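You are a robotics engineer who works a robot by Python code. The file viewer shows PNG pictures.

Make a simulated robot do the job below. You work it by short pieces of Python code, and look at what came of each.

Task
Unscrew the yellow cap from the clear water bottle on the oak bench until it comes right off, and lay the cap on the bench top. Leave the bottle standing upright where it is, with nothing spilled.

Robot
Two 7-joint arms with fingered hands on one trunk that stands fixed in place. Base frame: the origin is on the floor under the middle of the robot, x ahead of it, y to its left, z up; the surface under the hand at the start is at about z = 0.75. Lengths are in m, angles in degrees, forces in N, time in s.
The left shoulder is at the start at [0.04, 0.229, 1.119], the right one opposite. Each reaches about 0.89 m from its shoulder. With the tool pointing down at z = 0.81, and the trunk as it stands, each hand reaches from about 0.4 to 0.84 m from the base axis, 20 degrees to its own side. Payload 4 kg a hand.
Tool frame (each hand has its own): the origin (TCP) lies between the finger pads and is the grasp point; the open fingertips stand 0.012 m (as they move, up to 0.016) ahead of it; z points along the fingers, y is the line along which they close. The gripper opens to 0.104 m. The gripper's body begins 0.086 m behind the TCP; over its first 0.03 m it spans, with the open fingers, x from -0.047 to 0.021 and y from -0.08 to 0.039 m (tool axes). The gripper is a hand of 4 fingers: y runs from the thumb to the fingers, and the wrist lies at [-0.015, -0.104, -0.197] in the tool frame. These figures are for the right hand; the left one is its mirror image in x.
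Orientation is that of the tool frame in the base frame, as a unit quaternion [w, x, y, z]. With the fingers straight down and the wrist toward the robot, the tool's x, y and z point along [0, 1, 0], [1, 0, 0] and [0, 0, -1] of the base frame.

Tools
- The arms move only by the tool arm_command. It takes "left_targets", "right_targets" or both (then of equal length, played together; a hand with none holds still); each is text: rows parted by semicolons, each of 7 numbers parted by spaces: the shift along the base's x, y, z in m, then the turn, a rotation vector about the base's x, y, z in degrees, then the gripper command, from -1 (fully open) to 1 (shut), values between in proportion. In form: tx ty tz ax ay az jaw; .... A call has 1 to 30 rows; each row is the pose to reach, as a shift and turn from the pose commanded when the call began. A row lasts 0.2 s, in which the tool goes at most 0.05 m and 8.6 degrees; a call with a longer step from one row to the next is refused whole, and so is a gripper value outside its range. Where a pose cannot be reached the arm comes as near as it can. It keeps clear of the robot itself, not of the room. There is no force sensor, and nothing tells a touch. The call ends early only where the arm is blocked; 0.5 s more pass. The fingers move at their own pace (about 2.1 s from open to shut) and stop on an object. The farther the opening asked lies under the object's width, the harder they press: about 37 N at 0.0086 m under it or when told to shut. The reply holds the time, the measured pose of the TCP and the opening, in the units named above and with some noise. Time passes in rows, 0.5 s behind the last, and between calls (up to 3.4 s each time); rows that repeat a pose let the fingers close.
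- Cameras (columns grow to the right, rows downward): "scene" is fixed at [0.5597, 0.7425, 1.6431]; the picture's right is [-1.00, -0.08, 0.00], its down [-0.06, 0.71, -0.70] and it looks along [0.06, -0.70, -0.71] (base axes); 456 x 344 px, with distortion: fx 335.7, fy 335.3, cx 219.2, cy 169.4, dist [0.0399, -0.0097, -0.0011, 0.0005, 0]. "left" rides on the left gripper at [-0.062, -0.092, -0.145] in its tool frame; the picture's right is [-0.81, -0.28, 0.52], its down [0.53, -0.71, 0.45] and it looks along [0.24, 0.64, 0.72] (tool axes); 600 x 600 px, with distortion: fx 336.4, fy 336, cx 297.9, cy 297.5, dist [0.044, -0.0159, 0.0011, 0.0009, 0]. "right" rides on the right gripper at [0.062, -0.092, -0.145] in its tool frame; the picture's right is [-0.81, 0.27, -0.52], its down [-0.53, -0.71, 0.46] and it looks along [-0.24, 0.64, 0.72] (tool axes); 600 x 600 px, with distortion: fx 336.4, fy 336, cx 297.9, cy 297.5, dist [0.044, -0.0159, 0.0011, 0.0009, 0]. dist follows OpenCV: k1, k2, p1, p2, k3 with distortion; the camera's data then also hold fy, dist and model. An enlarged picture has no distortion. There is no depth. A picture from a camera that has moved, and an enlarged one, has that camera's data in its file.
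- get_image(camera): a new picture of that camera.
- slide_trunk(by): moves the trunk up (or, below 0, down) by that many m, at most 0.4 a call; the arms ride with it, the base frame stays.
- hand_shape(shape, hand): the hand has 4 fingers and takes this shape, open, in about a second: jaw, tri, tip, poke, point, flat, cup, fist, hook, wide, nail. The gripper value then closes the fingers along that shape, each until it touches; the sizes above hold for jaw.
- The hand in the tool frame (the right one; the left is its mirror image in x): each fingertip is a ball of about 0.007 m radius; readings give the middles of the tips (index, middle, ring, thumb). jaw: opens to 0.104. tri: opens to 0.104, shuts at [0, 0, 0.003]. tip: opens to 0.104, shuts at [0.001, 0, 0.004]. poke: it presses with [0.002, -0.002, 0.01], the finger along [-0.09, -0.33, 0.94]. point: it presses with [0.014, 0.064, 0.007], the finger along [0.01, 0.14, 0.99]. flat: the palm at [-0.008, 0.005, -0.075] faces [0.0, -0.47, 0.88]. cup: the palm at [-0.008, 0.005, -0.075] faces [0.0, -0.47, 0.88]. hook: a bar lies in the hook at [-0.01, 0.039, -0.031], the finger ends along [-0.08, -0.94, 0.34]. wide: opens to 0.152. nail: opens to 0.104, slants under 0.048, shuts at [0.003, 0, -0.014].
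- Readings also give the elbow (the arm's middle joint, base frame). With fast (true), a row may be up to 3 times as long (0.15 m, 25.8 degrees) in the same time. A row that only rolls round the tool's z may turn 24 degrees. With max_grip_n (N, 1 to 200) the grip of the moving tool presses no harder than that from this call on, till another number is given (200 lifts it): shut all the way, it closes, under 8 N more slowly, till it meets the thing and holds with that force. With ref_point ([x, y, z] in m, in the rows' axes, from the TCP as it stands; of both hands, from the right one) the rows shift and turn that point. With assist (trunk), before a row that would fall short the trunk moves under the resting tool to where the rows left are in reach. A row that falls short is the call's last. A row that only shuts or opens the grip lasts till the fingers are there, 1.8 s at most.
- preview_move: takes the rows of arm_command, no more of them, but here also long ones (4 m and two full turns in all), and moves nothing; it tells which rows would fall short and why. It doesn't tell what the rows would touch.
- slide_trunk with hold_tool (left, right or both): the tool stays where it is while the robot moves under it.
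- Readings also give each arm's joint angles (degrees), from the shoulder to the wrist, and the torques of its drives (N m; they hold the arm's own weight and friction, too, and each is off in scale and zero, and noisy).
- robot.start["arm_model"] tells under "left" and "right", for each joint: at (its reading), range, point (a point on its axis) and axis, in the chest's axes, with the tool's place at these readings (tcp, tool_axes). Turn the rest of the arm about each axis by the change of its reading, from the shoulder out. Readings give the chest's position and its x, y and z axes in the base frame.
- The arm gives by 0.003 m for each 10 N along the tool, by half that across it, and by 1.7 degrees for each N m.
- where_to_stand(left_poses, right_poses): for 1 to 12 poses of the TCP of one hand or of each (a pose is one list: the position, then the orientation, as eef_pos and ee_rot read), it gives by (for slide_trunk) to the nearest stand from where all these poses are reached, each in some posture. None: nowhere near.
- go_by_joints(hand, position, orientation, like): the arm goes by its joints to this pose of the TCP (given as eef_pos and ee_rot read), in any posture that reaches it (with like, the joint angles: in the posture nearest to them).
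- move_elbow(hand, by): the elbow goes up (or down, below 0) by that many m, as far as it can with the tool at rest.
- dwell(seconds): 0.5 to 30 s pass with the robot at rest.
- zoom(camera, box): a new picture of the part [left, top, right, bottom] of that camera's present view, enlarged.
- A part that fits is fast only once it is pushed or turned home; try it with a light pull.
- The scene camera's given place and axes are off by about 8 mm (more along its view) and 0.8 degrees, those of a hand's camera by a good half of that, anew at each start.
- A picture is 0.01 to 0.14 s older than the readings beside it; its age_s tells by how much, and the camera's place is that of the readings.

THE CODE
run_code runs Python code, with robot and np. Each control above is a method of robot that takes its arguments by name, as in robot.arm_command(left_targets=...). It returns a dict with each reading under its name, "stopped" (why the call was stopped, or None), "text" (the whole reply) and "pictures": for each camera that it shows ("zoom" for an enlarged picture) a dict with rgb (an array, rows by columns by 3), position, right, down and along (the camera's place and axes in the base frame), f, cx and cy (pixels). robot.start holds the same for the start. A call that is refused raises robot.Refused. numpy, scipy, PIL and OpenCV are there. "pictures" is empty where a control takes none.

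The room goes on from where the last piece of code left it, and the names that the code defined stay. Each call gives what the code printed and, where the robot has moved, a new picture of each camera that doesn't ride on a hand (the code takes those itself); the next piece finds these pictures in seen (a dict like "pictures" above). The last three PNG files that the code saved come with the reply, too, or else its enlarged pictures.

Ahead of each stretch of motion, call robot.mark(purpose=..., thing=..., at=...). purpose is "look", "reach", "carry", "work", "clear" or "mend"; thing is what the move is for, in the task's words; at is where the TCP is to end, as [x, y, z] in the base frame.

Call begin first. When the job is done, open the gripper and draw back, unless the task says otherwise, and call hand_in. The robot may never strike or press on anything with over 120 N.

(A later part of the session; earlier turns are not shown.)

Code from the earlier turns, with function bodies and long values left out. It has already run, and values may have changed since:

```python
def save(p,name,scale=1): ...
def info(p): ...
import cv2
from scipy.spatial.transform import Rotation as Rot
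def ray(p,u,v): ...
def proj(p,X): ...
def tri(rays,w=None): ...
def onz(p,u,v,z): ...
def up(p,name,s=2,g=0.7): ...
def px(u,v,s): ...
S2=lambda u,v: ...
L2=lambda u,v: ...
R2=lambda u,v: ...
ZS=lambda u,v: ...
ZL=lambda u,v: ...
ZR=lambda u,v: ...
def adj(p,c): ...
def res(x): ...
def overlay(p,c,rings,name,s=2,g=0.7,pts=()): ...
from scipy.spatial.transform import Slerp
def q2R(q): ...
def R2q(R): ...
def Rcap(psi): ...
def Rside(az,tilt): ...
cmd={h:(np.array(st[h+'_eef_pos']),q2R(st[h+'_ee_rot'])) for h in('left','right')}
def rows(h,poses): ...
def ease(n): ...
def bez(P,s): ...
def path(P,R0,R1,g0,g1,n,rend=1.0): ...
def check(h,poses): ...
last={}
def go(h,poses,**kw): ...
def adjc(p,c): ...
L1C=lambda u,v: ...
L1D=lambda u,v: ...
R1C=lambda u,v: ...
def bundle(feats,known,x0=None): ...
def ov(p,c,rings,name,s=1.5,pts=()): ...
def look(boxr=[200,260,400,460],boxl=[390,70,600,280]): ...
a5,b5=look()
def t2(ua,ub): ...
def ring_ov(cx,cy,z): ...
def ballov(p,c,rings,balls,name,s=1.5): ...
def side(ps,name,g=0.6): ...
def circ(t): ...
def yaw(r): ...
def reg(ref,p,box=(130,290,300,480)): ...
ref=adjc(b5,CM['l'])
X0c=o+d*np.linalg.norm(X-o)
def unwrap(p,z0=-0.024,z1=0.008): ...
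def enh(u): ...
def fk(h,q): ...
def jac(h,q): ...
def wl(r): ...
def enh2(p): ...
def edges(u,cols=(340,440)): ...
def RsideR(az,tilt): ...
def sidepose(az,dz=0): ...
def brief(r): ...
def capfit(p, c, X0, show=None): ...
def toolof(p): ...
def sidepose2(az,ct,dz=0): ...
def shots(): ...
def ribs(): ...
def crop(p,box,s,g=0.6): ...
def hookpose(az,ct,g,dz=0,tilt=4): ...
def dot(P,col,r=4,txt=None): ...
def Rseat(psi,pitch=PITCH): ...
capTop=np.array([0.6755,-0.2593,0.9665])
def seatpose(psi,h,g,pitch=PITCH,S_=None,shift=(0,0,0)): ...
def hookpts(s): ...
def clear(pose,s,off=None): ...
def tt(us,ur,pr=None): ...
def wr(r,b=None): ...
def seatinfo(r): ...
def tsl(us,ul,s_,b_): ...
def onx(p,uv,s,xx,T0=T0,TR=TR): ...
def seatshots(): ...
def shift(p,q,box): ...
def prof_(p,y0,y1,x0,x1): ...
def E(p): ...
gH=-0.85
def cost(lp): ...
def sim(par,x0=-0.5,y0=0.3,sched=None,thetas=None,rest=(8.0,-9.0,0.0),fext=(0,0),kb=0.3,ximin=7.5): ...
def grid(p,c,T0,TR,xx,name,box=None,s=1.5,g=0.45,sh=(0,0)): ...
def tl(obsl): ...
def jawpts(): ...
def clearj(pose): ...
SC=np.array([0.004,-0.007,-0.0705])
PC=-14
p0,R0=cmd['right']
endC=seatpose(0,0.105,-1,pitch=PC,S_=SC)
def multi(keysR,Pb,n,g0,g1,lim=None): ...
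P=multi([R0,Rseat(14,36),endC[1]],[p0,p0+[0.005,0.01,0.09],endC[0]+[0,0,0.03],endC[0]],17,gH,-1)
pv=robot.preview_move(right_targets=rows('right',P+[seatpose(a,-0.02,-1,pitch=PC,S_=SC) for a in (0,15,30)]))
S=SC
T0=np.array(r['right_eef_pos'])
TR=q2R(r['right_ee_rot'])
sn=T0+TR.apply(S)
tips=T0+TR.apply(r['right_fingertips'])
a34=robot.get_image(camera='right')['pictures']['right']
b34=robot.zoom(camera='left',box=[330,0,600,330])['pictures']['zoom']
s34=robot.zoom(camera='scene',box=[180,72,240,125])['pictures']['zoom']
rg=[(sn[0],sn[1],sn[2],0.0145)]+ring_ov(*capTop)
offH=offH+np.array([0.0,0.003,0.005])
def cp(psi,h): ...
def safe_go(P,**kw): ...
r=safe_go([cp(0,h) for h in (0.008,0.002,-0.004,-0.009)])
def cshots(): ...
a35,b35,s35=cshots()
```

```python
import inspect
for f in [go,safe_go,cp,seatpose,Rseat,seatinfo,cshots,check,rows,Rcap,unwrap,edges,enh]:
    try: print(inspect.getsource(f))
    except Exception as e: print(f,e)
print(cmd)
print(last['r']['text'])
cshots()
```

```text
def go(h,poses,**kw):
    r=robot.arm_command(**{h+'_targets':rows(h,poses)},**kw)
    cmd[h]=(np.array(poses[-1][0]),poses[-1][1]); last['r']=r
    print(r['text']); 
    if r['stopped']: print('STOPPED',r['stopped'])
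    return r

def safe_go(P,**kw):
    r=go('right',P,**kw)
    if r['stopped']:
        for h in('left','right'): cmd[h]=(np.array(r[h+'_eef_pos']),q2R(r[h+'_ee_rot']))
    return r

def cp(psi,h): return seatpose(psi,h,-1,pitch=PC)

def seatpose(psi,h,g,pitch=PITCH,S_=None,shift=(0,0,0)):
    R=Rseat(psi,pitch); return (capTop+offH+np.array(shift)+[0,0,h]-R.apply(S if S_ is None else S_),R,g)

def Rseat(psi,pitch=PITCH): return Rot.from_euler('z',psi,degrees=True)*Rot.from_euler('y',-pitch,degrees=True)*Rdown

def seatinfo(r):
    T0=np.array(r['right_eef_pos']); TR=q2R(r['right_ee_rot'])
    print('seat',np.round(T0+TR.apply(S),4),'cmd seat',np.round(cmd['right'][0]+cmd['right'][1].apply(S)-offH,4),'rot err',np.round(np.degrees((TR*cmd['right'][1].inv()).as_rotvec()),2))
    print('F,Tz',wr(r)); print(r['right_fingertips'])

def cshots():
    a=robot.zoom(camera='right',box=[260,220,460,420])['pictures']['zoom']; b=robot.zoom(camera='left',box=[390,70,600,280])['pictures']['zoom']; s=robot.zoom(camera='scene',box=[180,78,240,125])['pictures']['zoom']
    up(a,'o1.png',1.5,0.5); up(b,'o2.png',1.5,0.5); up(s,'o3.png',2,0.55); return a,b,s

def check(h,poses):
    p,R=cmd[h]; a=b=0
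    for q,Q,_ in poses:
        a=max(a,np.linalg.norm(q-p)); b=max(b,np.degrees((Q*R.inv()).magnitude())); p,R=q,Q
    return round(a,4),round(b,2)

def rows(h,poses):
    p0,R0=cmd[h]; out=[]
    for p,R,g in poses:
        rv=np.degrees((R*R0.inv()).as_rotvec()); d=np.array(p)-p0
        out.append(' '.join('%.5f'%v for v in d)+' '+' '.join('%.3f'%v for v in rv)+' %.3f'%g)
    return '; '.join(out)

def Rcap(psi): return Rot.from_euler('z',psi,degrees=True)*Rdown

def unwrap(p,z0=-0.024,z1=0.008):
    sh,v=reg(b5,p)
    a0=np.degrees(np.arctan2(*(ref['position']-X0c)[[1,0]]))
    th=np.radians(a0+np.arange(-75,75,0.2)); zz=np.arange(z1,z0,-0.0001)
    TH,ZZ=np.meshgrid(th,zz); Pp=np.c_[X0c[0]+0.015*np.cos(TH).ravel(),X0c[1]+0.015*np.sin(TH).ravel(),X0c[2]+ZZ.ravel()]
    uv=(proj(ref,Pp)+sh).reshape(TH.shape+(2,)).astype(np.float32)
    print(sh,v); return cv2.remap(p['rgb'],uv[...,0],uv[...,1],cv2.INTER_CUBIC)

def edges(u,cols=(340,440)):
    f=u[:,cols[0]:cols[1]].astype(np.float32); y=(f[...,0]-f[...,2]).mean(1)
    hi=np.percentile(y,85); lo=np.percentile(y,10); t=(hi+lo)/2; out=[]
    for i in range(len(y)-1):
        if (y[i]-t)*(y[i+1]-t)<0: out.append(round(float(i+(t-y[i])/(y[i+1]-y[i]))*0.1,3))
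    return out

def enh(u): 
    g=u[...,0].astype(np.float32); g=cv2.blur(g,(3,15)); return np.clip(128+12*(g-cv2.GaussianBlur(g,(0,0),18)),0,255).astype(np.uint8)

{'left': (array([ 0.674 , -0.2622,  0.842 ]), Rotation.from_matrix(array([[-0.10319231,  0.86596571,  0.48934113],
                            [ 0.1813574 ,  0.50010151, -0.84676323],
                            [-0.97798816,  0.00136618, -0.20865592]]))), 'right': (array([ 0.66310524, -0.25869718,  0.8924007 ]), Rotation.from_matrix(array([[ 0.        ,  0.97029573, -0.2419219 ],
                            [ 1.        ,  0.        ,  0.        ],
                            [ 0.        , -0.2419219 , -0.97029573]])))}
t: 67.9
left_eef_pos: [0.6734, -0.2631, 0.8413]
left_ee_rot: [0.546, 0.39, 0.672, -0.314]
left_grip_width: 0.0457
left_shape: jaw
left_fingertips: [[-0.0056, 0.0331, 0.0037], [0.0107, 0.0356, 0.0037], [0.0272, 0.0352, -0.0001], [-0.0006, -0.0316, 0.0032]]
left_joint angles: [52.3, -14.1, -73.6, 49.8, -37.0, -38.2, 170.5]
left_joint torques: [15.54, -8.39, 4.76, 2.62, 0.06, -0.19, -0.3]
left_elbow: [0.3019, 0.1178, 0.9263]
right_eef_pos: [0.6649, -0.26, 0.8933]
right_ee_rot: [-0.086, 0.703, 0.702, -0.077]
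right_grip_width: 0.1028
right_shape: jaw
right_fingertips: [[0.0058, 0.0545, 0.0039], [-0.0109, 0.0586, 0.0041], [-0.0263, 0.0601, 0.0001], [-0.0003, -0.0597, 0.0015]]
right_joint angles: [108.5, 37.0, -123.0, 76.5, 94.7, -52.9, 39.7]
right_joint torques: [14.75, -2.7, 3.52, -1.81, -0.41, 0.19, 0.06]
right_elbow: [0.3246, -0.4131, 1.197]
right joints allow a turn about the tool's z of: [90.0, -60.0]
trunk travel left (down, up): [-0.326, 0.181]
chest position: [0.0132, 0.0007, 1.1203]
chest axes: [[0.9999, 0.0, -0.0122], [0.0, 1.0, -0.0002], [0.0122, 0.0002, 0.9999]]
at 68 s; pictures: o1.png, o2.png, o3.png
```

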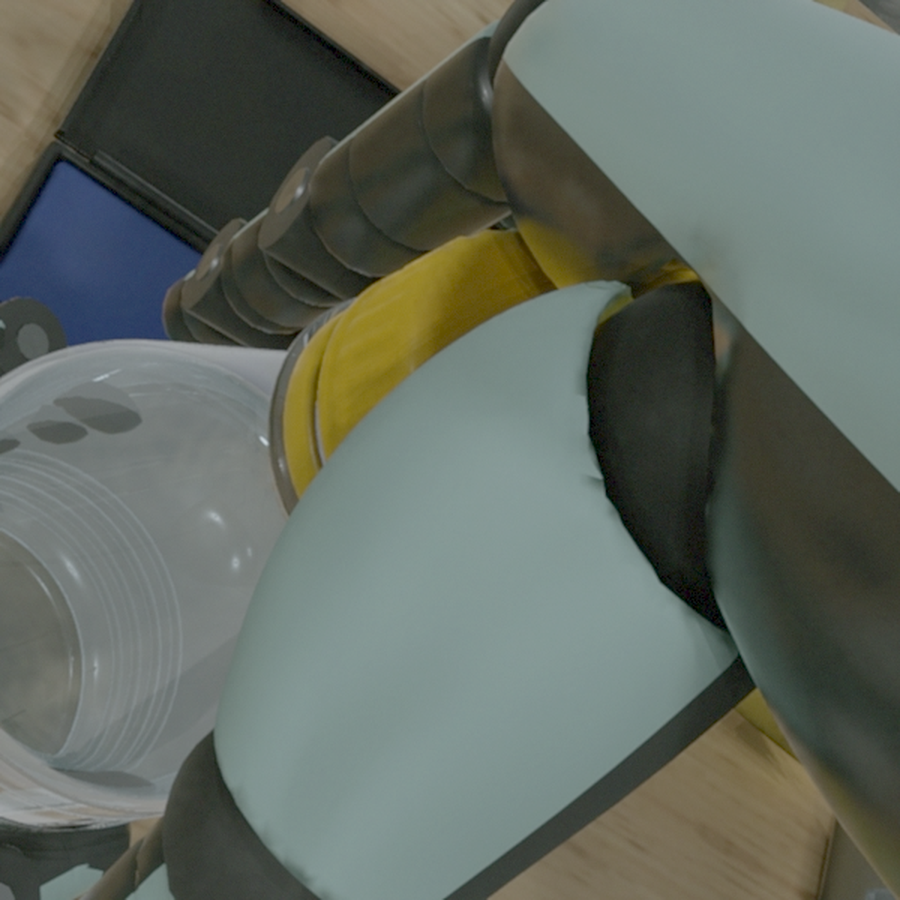

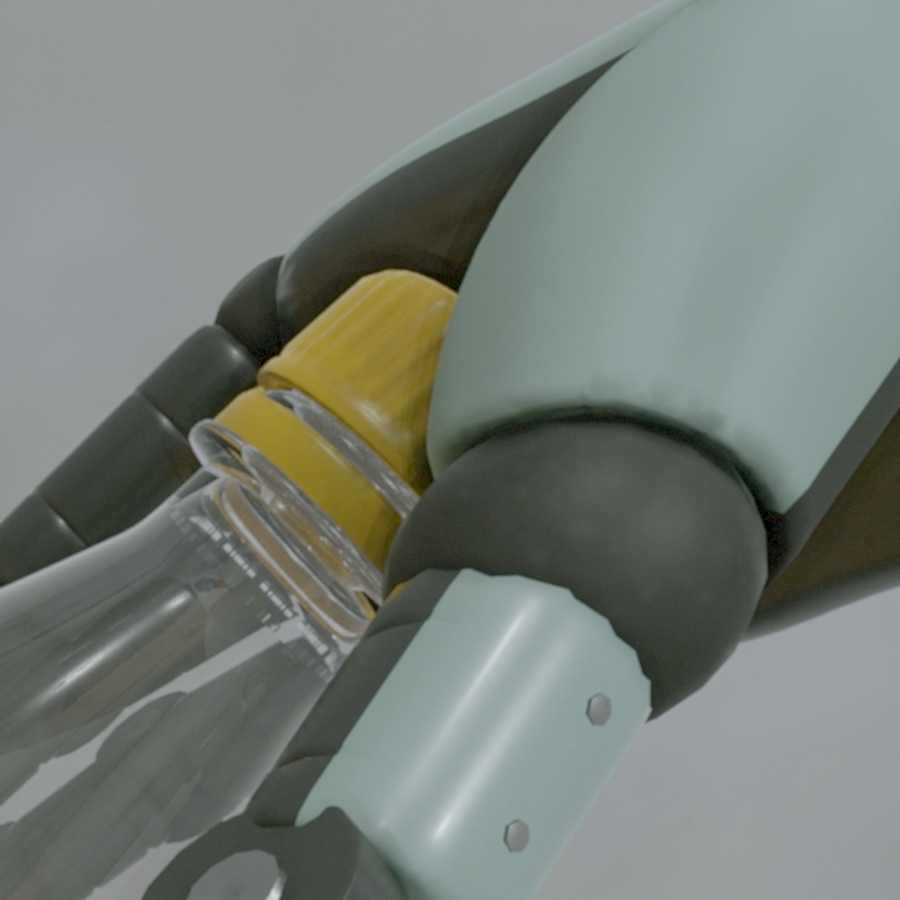

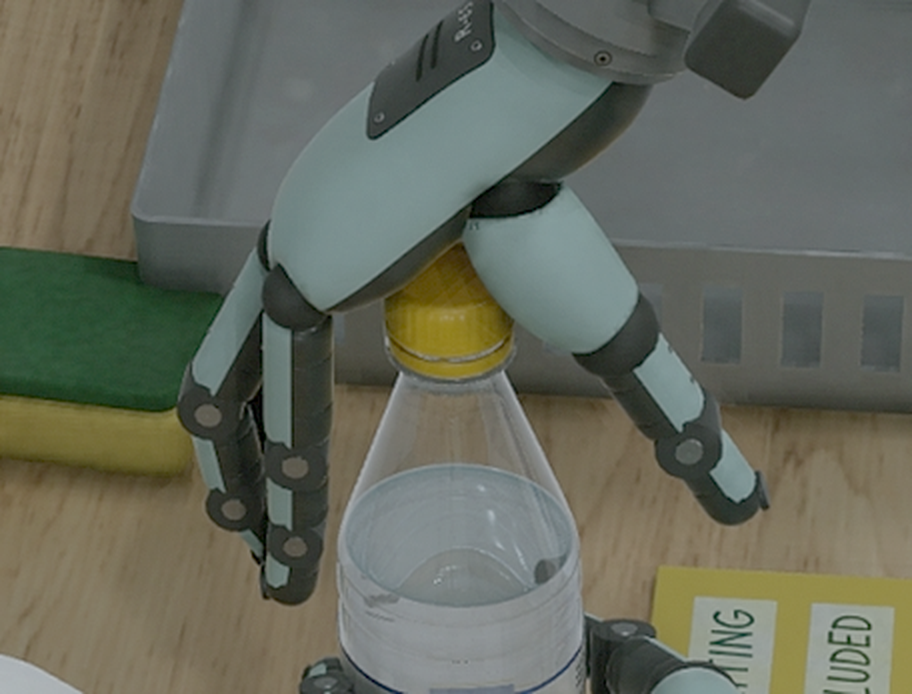

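```python
seatinfo(last['r'])
robot.mark(purpose='work',thing='yellow cap',at=[float(v) for v in cp(0,-0.022)[0]])
P=[cp(0,h) for h in (-0.013,-0.018,-0.022)]
print(check('right',P))
r=safe_go(P); seatinfo(r); print(wl(r))
a36,b36,s36=cshots()
```

```text
seat [ 0.6742 -0.2569  0.9636] cmd seat [ 0.6755 -0.2593  0.9575] rot err [ 0.71 -0.76 -0.17]
F,Tz (array([  5.21,   0.88, -10.56,  -0.  ]), array([-5.83, -0.75, -2.95,  0.84, -0.18, -0.09,  0.03]))
[[0.0058, 0.0545, 0.0039], [-0.0109, 0.0586, 0.0041], [-0.0263, 0.0601, 0.0001], [-0.0003, -0.0597, 0.0015]]
(np.float64(0.005), 0)
t: 69.0
left_eef_pos: [0.6738, -0.263, 0.8415]
left_ee_rot: [0.545, 0.39, 0.672, -0.314]
left_grip_width: 0.0458
left_shape: jaw
left_fingertips: [[-0.0056, 0.0331, 0.0037], [0.0107, 0.0356, 0.0037], [0.0272, 0.0352, -0.0001], [-0.0021, -0.0301, 0.0031]]
left_joint angles: [52.4, -14.4, -73.6, 49.2, -37.0, -37.8, 170.7]
left_joint torques: [15.68, -8.6, 4.84, 3.44, -0.02, -0.35, -0.36]
left_elbow: [0.3056, 0.1137, 0.9296]
right_eef_pos: [0.6672, -0.2589, 0.8896]
right_ee_rot: [-0.08, 0.703, 0.704, -0.068]
right_grip_width: 0.0957
right_shape: jaw
right_fingertips: [[0.0058, 0.0545, 0.0039], [-0.0109, 0.0586, 0.0041], [-0.0263, 0.0601, 0.0001], [0.0008, -0.0603, 0.0011]]
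right_joint angles: [107.8, 37.2, -122.8, 76.7, 93.4, -51.4, 40.4]
right_joint torques: [6.81, -0.81, -0.82, -0.67, -0.32, -0.61, -0.06]
right_elbow: [0.3224, -0.4182, 1.1918]
right joints allow a turn about the tool's z of: [90.0, -60.0]
trunk travel left (down, up): [-0.326, 0.181]
chest position: [0.0134, 0.0005, 1.1202]
chest axes: [[0.9999, 0.0, -0.0109], [0.0, 1.0, -0.0005], [0.0109, 0.0005, 0.9999]]
seat [ 0.675  -0.2561  0.9601] cmd seat [ 0.6755 -0.2593  0.9445] rot err [ 0.97 -1.99 -0.04]
F,Tz (array([  6.4 ,  -0.41, -22.74,   0.03]), array([-13.77,   1.14,  -7.29,   1.98,  -0.09,  -0.89,  -0.09]))
[[0.0058, 0.0545, 0.0039], [-0.0109, 0.0586, 0.0041], [-0.0263, 0.0601, 0.0001], [0.0008, -0.0603, 0.0011]]
[-7.97  5.67  2.34  0.54  0.95 -0.11]
at 69 s; pictures: scene, o1.png, o2.png, o3.png
```

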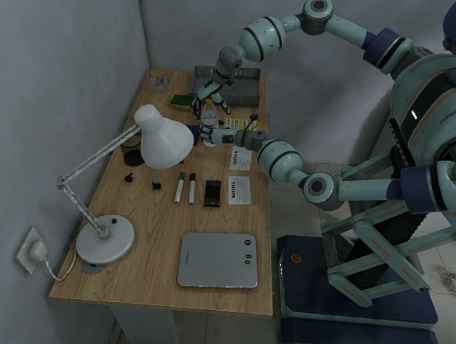

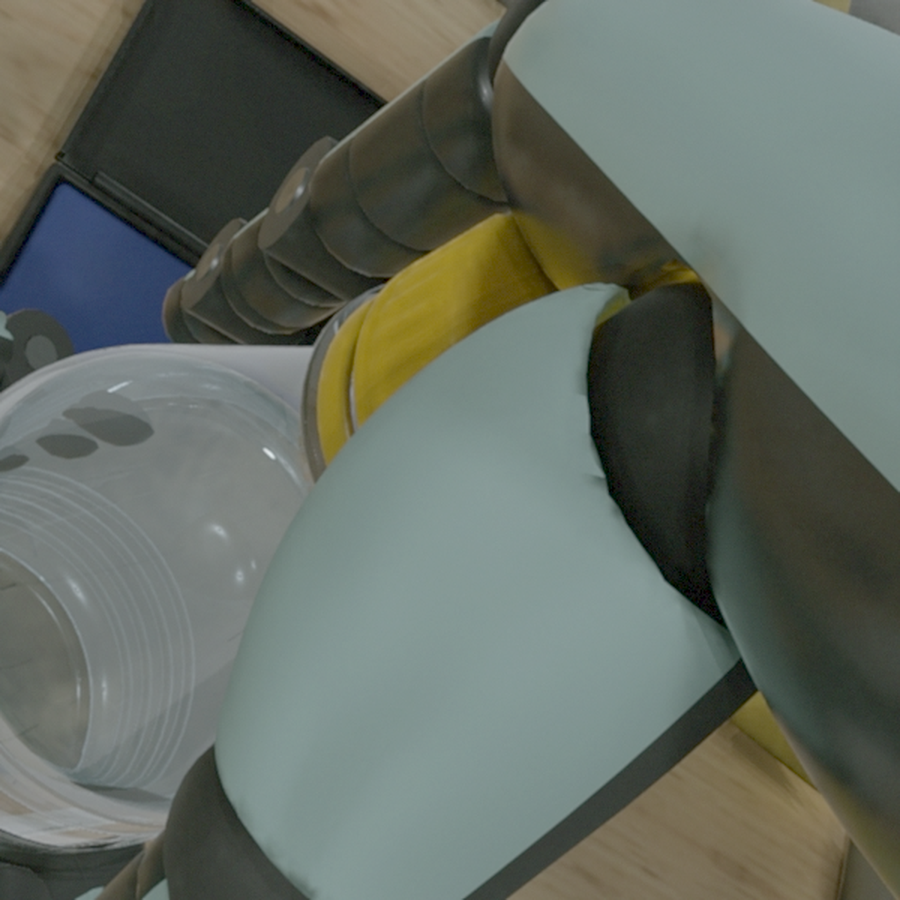

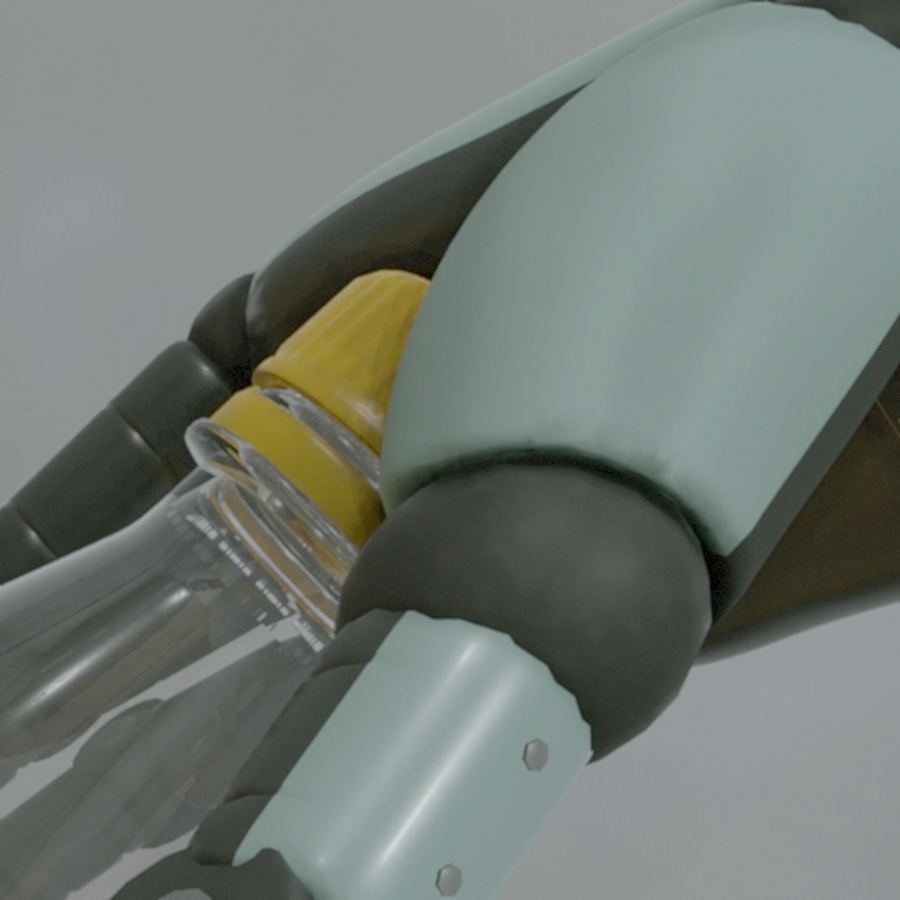

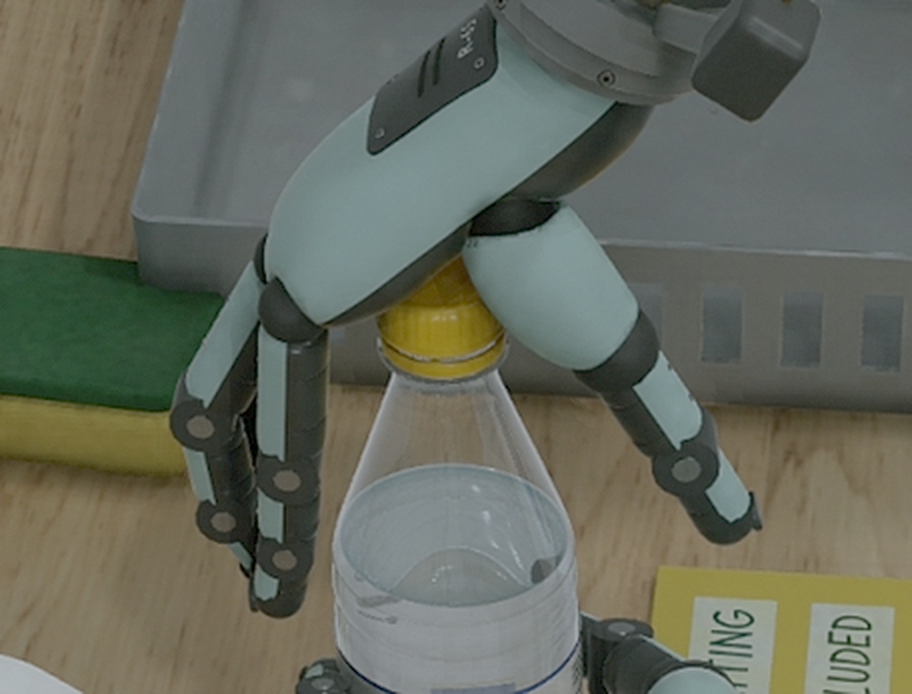

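```python
def cps(psi,h,dx=-0.002,dy=0.0): return seatpose(psi,h,-1,pitch=PC,shift=(dx,dy,0))
P=[cps(0,-0.027,-0.001),cps(0,-0.031),cps(5,-0.031),cps(10,-0.031),cps(15,-0.031),cps(20,-0.031)]
print(check('right',P))
robot.mark(purpose='work',thing='yellow cap',at=[float(v) for v in P[-1][0]])
r=safe_go(P); seatinfo(r); print(wl(r))
a37,b37,s37=cshots()
```

```text
(np.float64(0.0051), np.float64(5.0))
t: 70.8
left_eef_pos: [0.6732, -0.2636, 0.8416]
left_ee_rot: [0.545, 0.389, 0.674, -0.312]
left_grip_width: 0.0458
left_shape: jaw
left_fingertips: [[-0.0056, 0.0331, 0.0037], [0.0107, 0.0356, 0.0037], [0.0284, 0.0353, 0.0002], [-0.0002, -0.0308, 0.0028]]
left_joint angles: [52.4, -14.8, -73.6, 48.6, -37.3, -38.1, 170.9]
left_joint torques: [16.94, -9.03, 5.05, 3.53, -0.37, -0.34, -0.15]
left_elbow: [0.3044, 0.1139, 0.9291]
right_eef_pos: [0.6674, -0.2584, 0.8859]
right_ee_rot: [-0.058, 0.575, 0.812, -0.08]
right_grip_width: 0.0926
right_shape: jaw
right_fingertips: [[0.0058, 0.0545, 0.0039], [-0.0109, 0.0586, 0.0041], [-0.0263, 0.0601, 0.0001], [0.0018, -0.0569, 0.0023]]
right_joint angles: [103.1, 39.2, -115.9, 73.4, 99.1, -50.8, 13.5]
right_joint torques: [0.49, -0.01, -4.51, -1.08, -0.91, -1.21, -0.36]
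right_elbow: [0.3214, -0.4249, 1.1724]
right joints allow a turn about the tool's z of: [110.0, -50.0]
trunk travel left (down, up): [-0.326, 0.181]
chest position: [0.0127, 0.0001, 1.1195]
chest axes: [[1.0, 0.0, -0.0097], [0.0, 1.0, -0.0009], [0.0097, 0.0009, 1.0]]
seat [ 0.6727 -0.2524  0.9564] cmd seat [ 0.6735 -0.2593  0.9355] rot err [ 1.01 -2.46 -0.62]
F,Tz (array([  7.9 ,  -1.09, -32.2 ,   0.24]), array([-20.09,   1.94, -10.98,   1.57,  -0.68,  -1.49,  -0.39]))
[[0.0058, 0.0545, 0.0039], [-0.0109, 0.0586, 0.0041], [-0.0263, 0.0601, 0.0001], [0.0018, -0.0569, 0.0023]]
[-4.34  2.5   1.12 -0.04  0.1   0.08]
at 72 s; pictures: scene, o1.png, o2.png, o3.png
```

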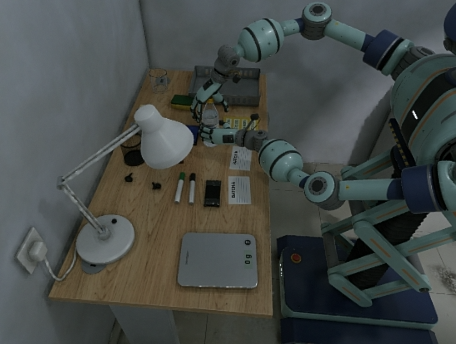

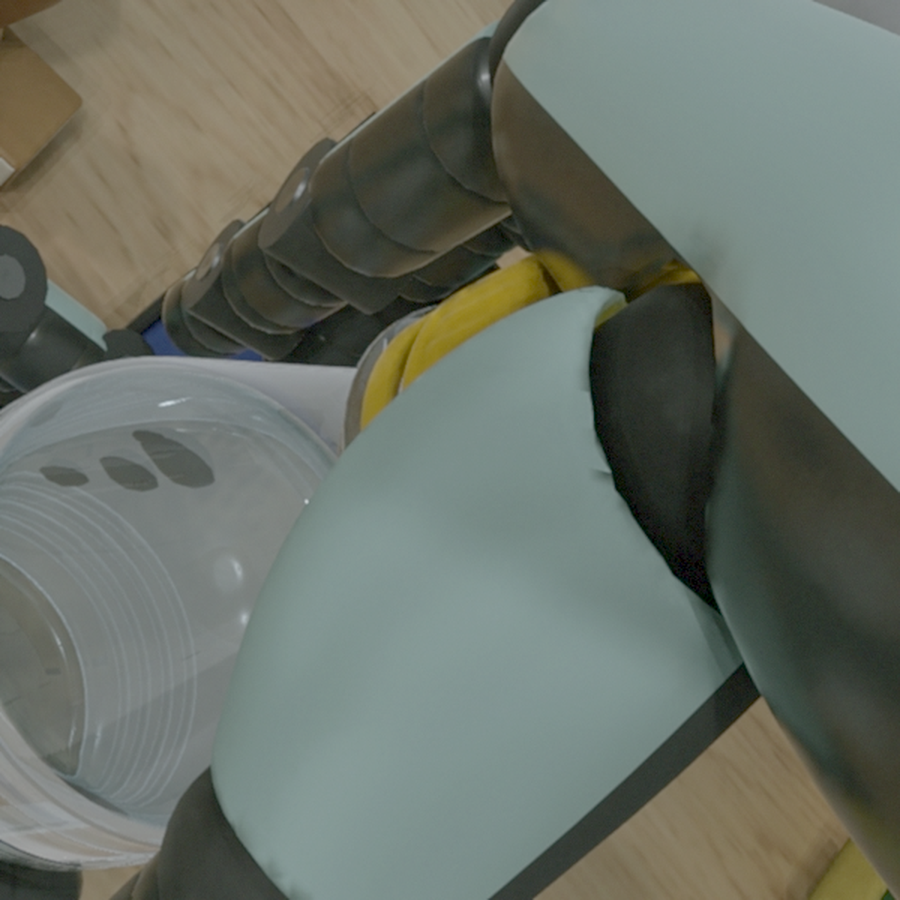

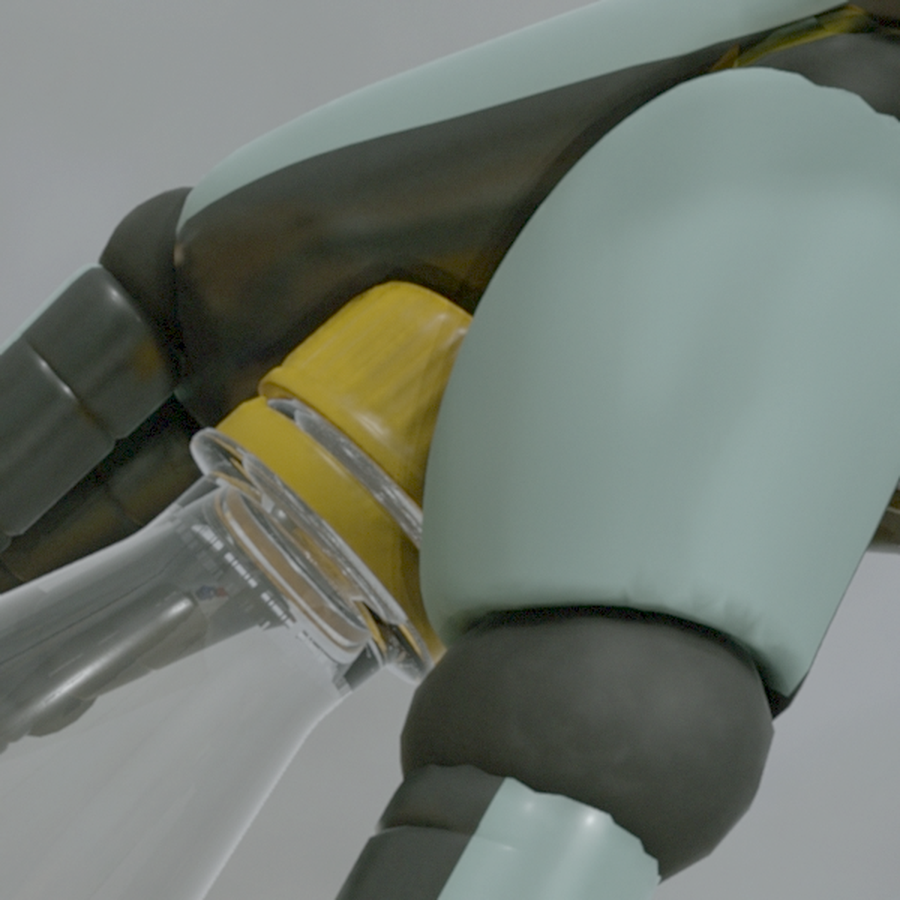

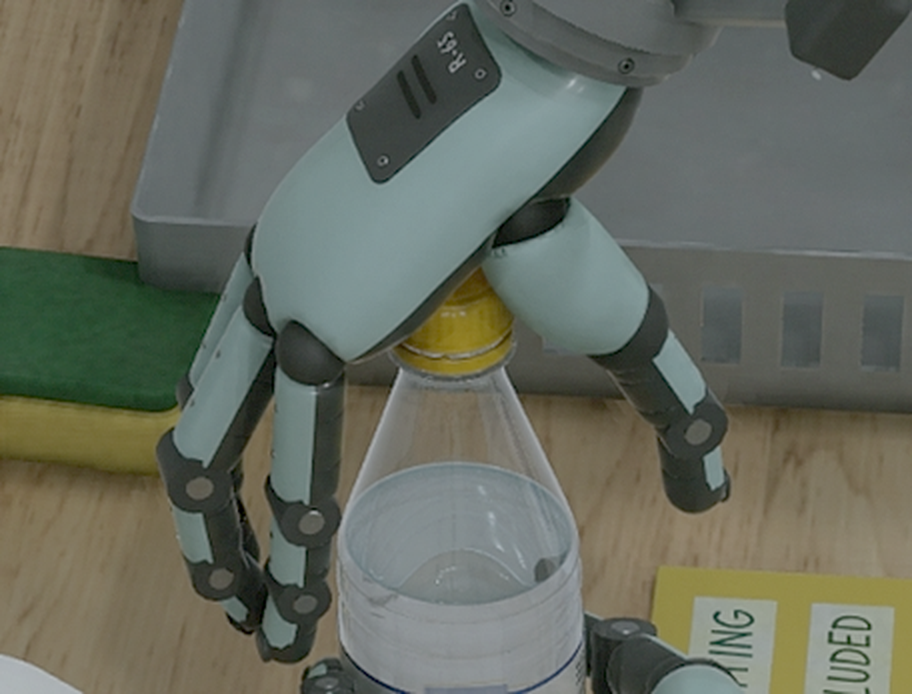

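```python
from PIL import Image
us=[]
for b in (b5,b35,b36,b37):
    u=unwrap(b); us.append(u); print(edges(u,(200,300)),edges(u,(300,380)))
im=np.vstack([np.hstack([u,np.dstack([enh(u)]*3)]) for u in us])
Image.fromarray(im).save('u.png')
```

```text
[0 0] 0.9999978542327881
[9.052, 21.565, 23.43, 27.429] [9.044, 21.567, 23.446, 27.43]
[194   9] 0.5652574896812439
[16.852] [2.099, 16.262]
[153  38] 0.5706390738487244
[16.703] [16.084]
[41 43] 0.5143621563911438
[19.737, 21.396, 22.326, 27.199, 28.196, 30.274, 31.21] [18.347]
at 72 s; pictures: u.png
```

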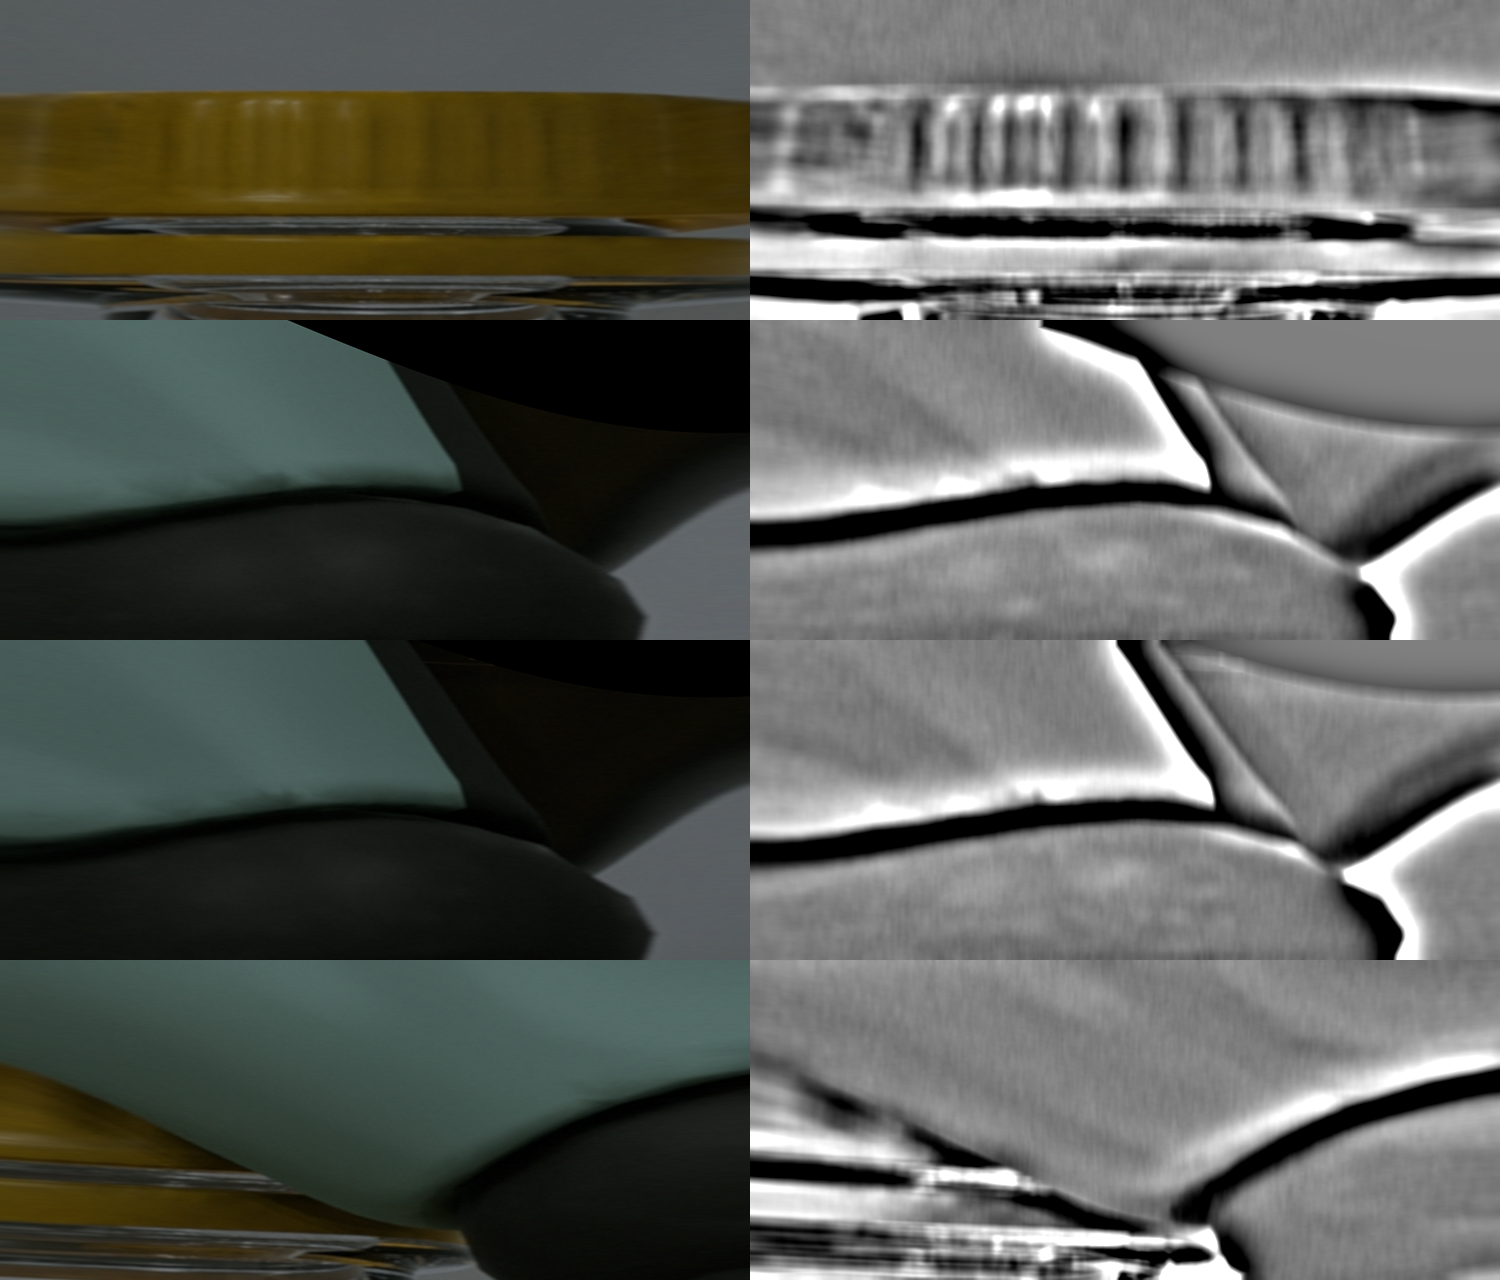

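```python
def gam(a,g=0.5): return (255*(a/255.)**g).astype(np.uint8)
tiles=[]
for b in (b5,b35,b36,b37):
    tiles.append(cv2.resize(gam(b['rgb'][160:400,110:350]),None,fx=3,fy=3,interpolation=cv2.INTER_CUBIC))
Image.fromarray(np.vstack([np.hstack(tiles[:2]),np.hstack(tiles[2:])])).save('u.png')
```

```text
at 72 s; pictures: u.png
```

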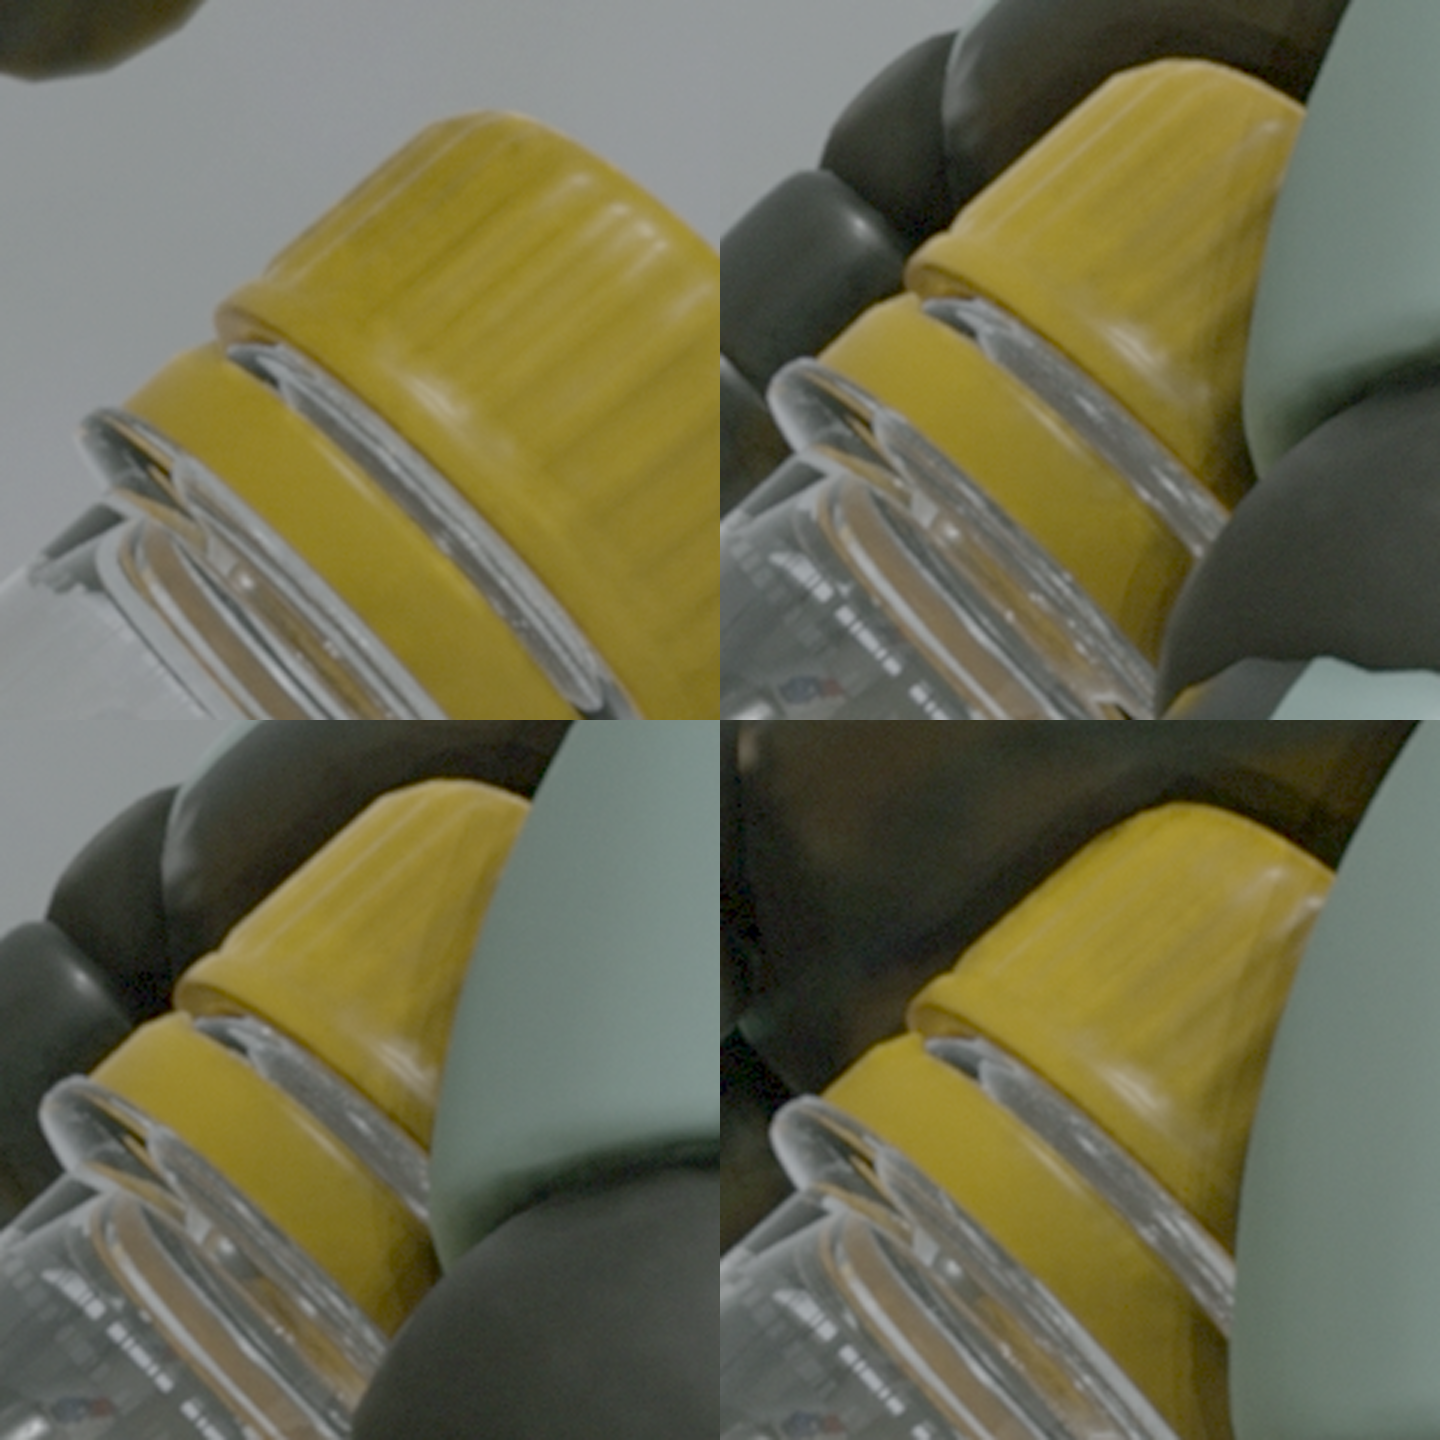

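```python
def reg2(refp,p,box=(140,285,235,345)):
    ch=lambda q:cv2.GaussianBlur((q['rgb'][...,0].astype(np.float32)-q['rgb'][...,2])/(q['rgb'][...,0].astype(np.float32)+q['rgb'][...,2]+10),(0,0),1)
    x0,y0,x1,y1=box; T=ch(refp)[y0:y1,x0:x1]; I=ch(p)[y0-40:y1+40,x0-40:x1+40]
    m=cv2.matchTemplate(I,T,cv2.TM_CCOEFF_NORMED); _,v,_,loc=cv2.minMaxLoc(m)
    x,y=loc; dx=0.5*(m[y,x-1]-m[y,x+1])/(m[y,x-1]-2*m[y,x]+m[y,x+1]); dy=0.5*(m[y-1,x]-m[y+1,x])/(m[y-1,x]-2*m[y,x]+m[y+1,x])
    return np.array([x+dx-40,y+dy-40]),v
def unwrap2(p,z0=-0.024,z1=0.008):
    sh,v=reg2(b5,p)
    a0=np.degrees(np.arctan2(*(ref['position']-X0c)[[1,0]]))
    th=np.radians(a0+np.arange(-75,75,0.2)); zz=np.arange(z1,z0,-0.0001)
    TH,ZZ=np.meshgrid(th,zz); Pp=np.c_[X0c[0]+0.015*np.cos(TH).ravel(),X0c[1]+0.015*np.sin(TH).ravel(),X0c[2]+ZZ.ravel()]
    uv=(proj(ref,Pp)+sh).reshape(TH.shape+(2,)).astype(np.float32)
    print(sh,v); return cv2.remap(p['rgb'],uv[...,0],uv[...,1],cv2.INTER_CUBIC)
us=[]
for b in (b5,b35,b36,b37):
    u=unwrap2(b); us.append(u); print(edges(u,(130,180)),edges(u,(190,250)))
im=np.vstack([np.hstack([gam(u),np.dstack([enh(u)]*3)]) for u in us])
Image.fromarray(im).save('u.png')
```

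```text
[-0.00456238  0.00482178] 0.9999998807907104
[9.115, 21.621, 23.424, 27.403, 30.08, 30.165] [9.062, 21.573, 23.425, 27.418]
[ -7.3237305 -15.795147 ] 0.988086998462677
[9.0, 21.57, 23.384, 27.377] [10.302, 21.576, 23.338, 27.391]
[ -9.772488 -17.226627] 0.9818685054779053
[9.477, 21.677, 23.467, 27.42] [14.18, 21.705, 23.371, 27.395]
[ -8.389845 -10.658617] 0.9812792539596558
[9.226, 21.628, 23.411, 27.324] [9.111, 21.662, 23.369, 27.35]
at 72 s; pictures: u.png
```

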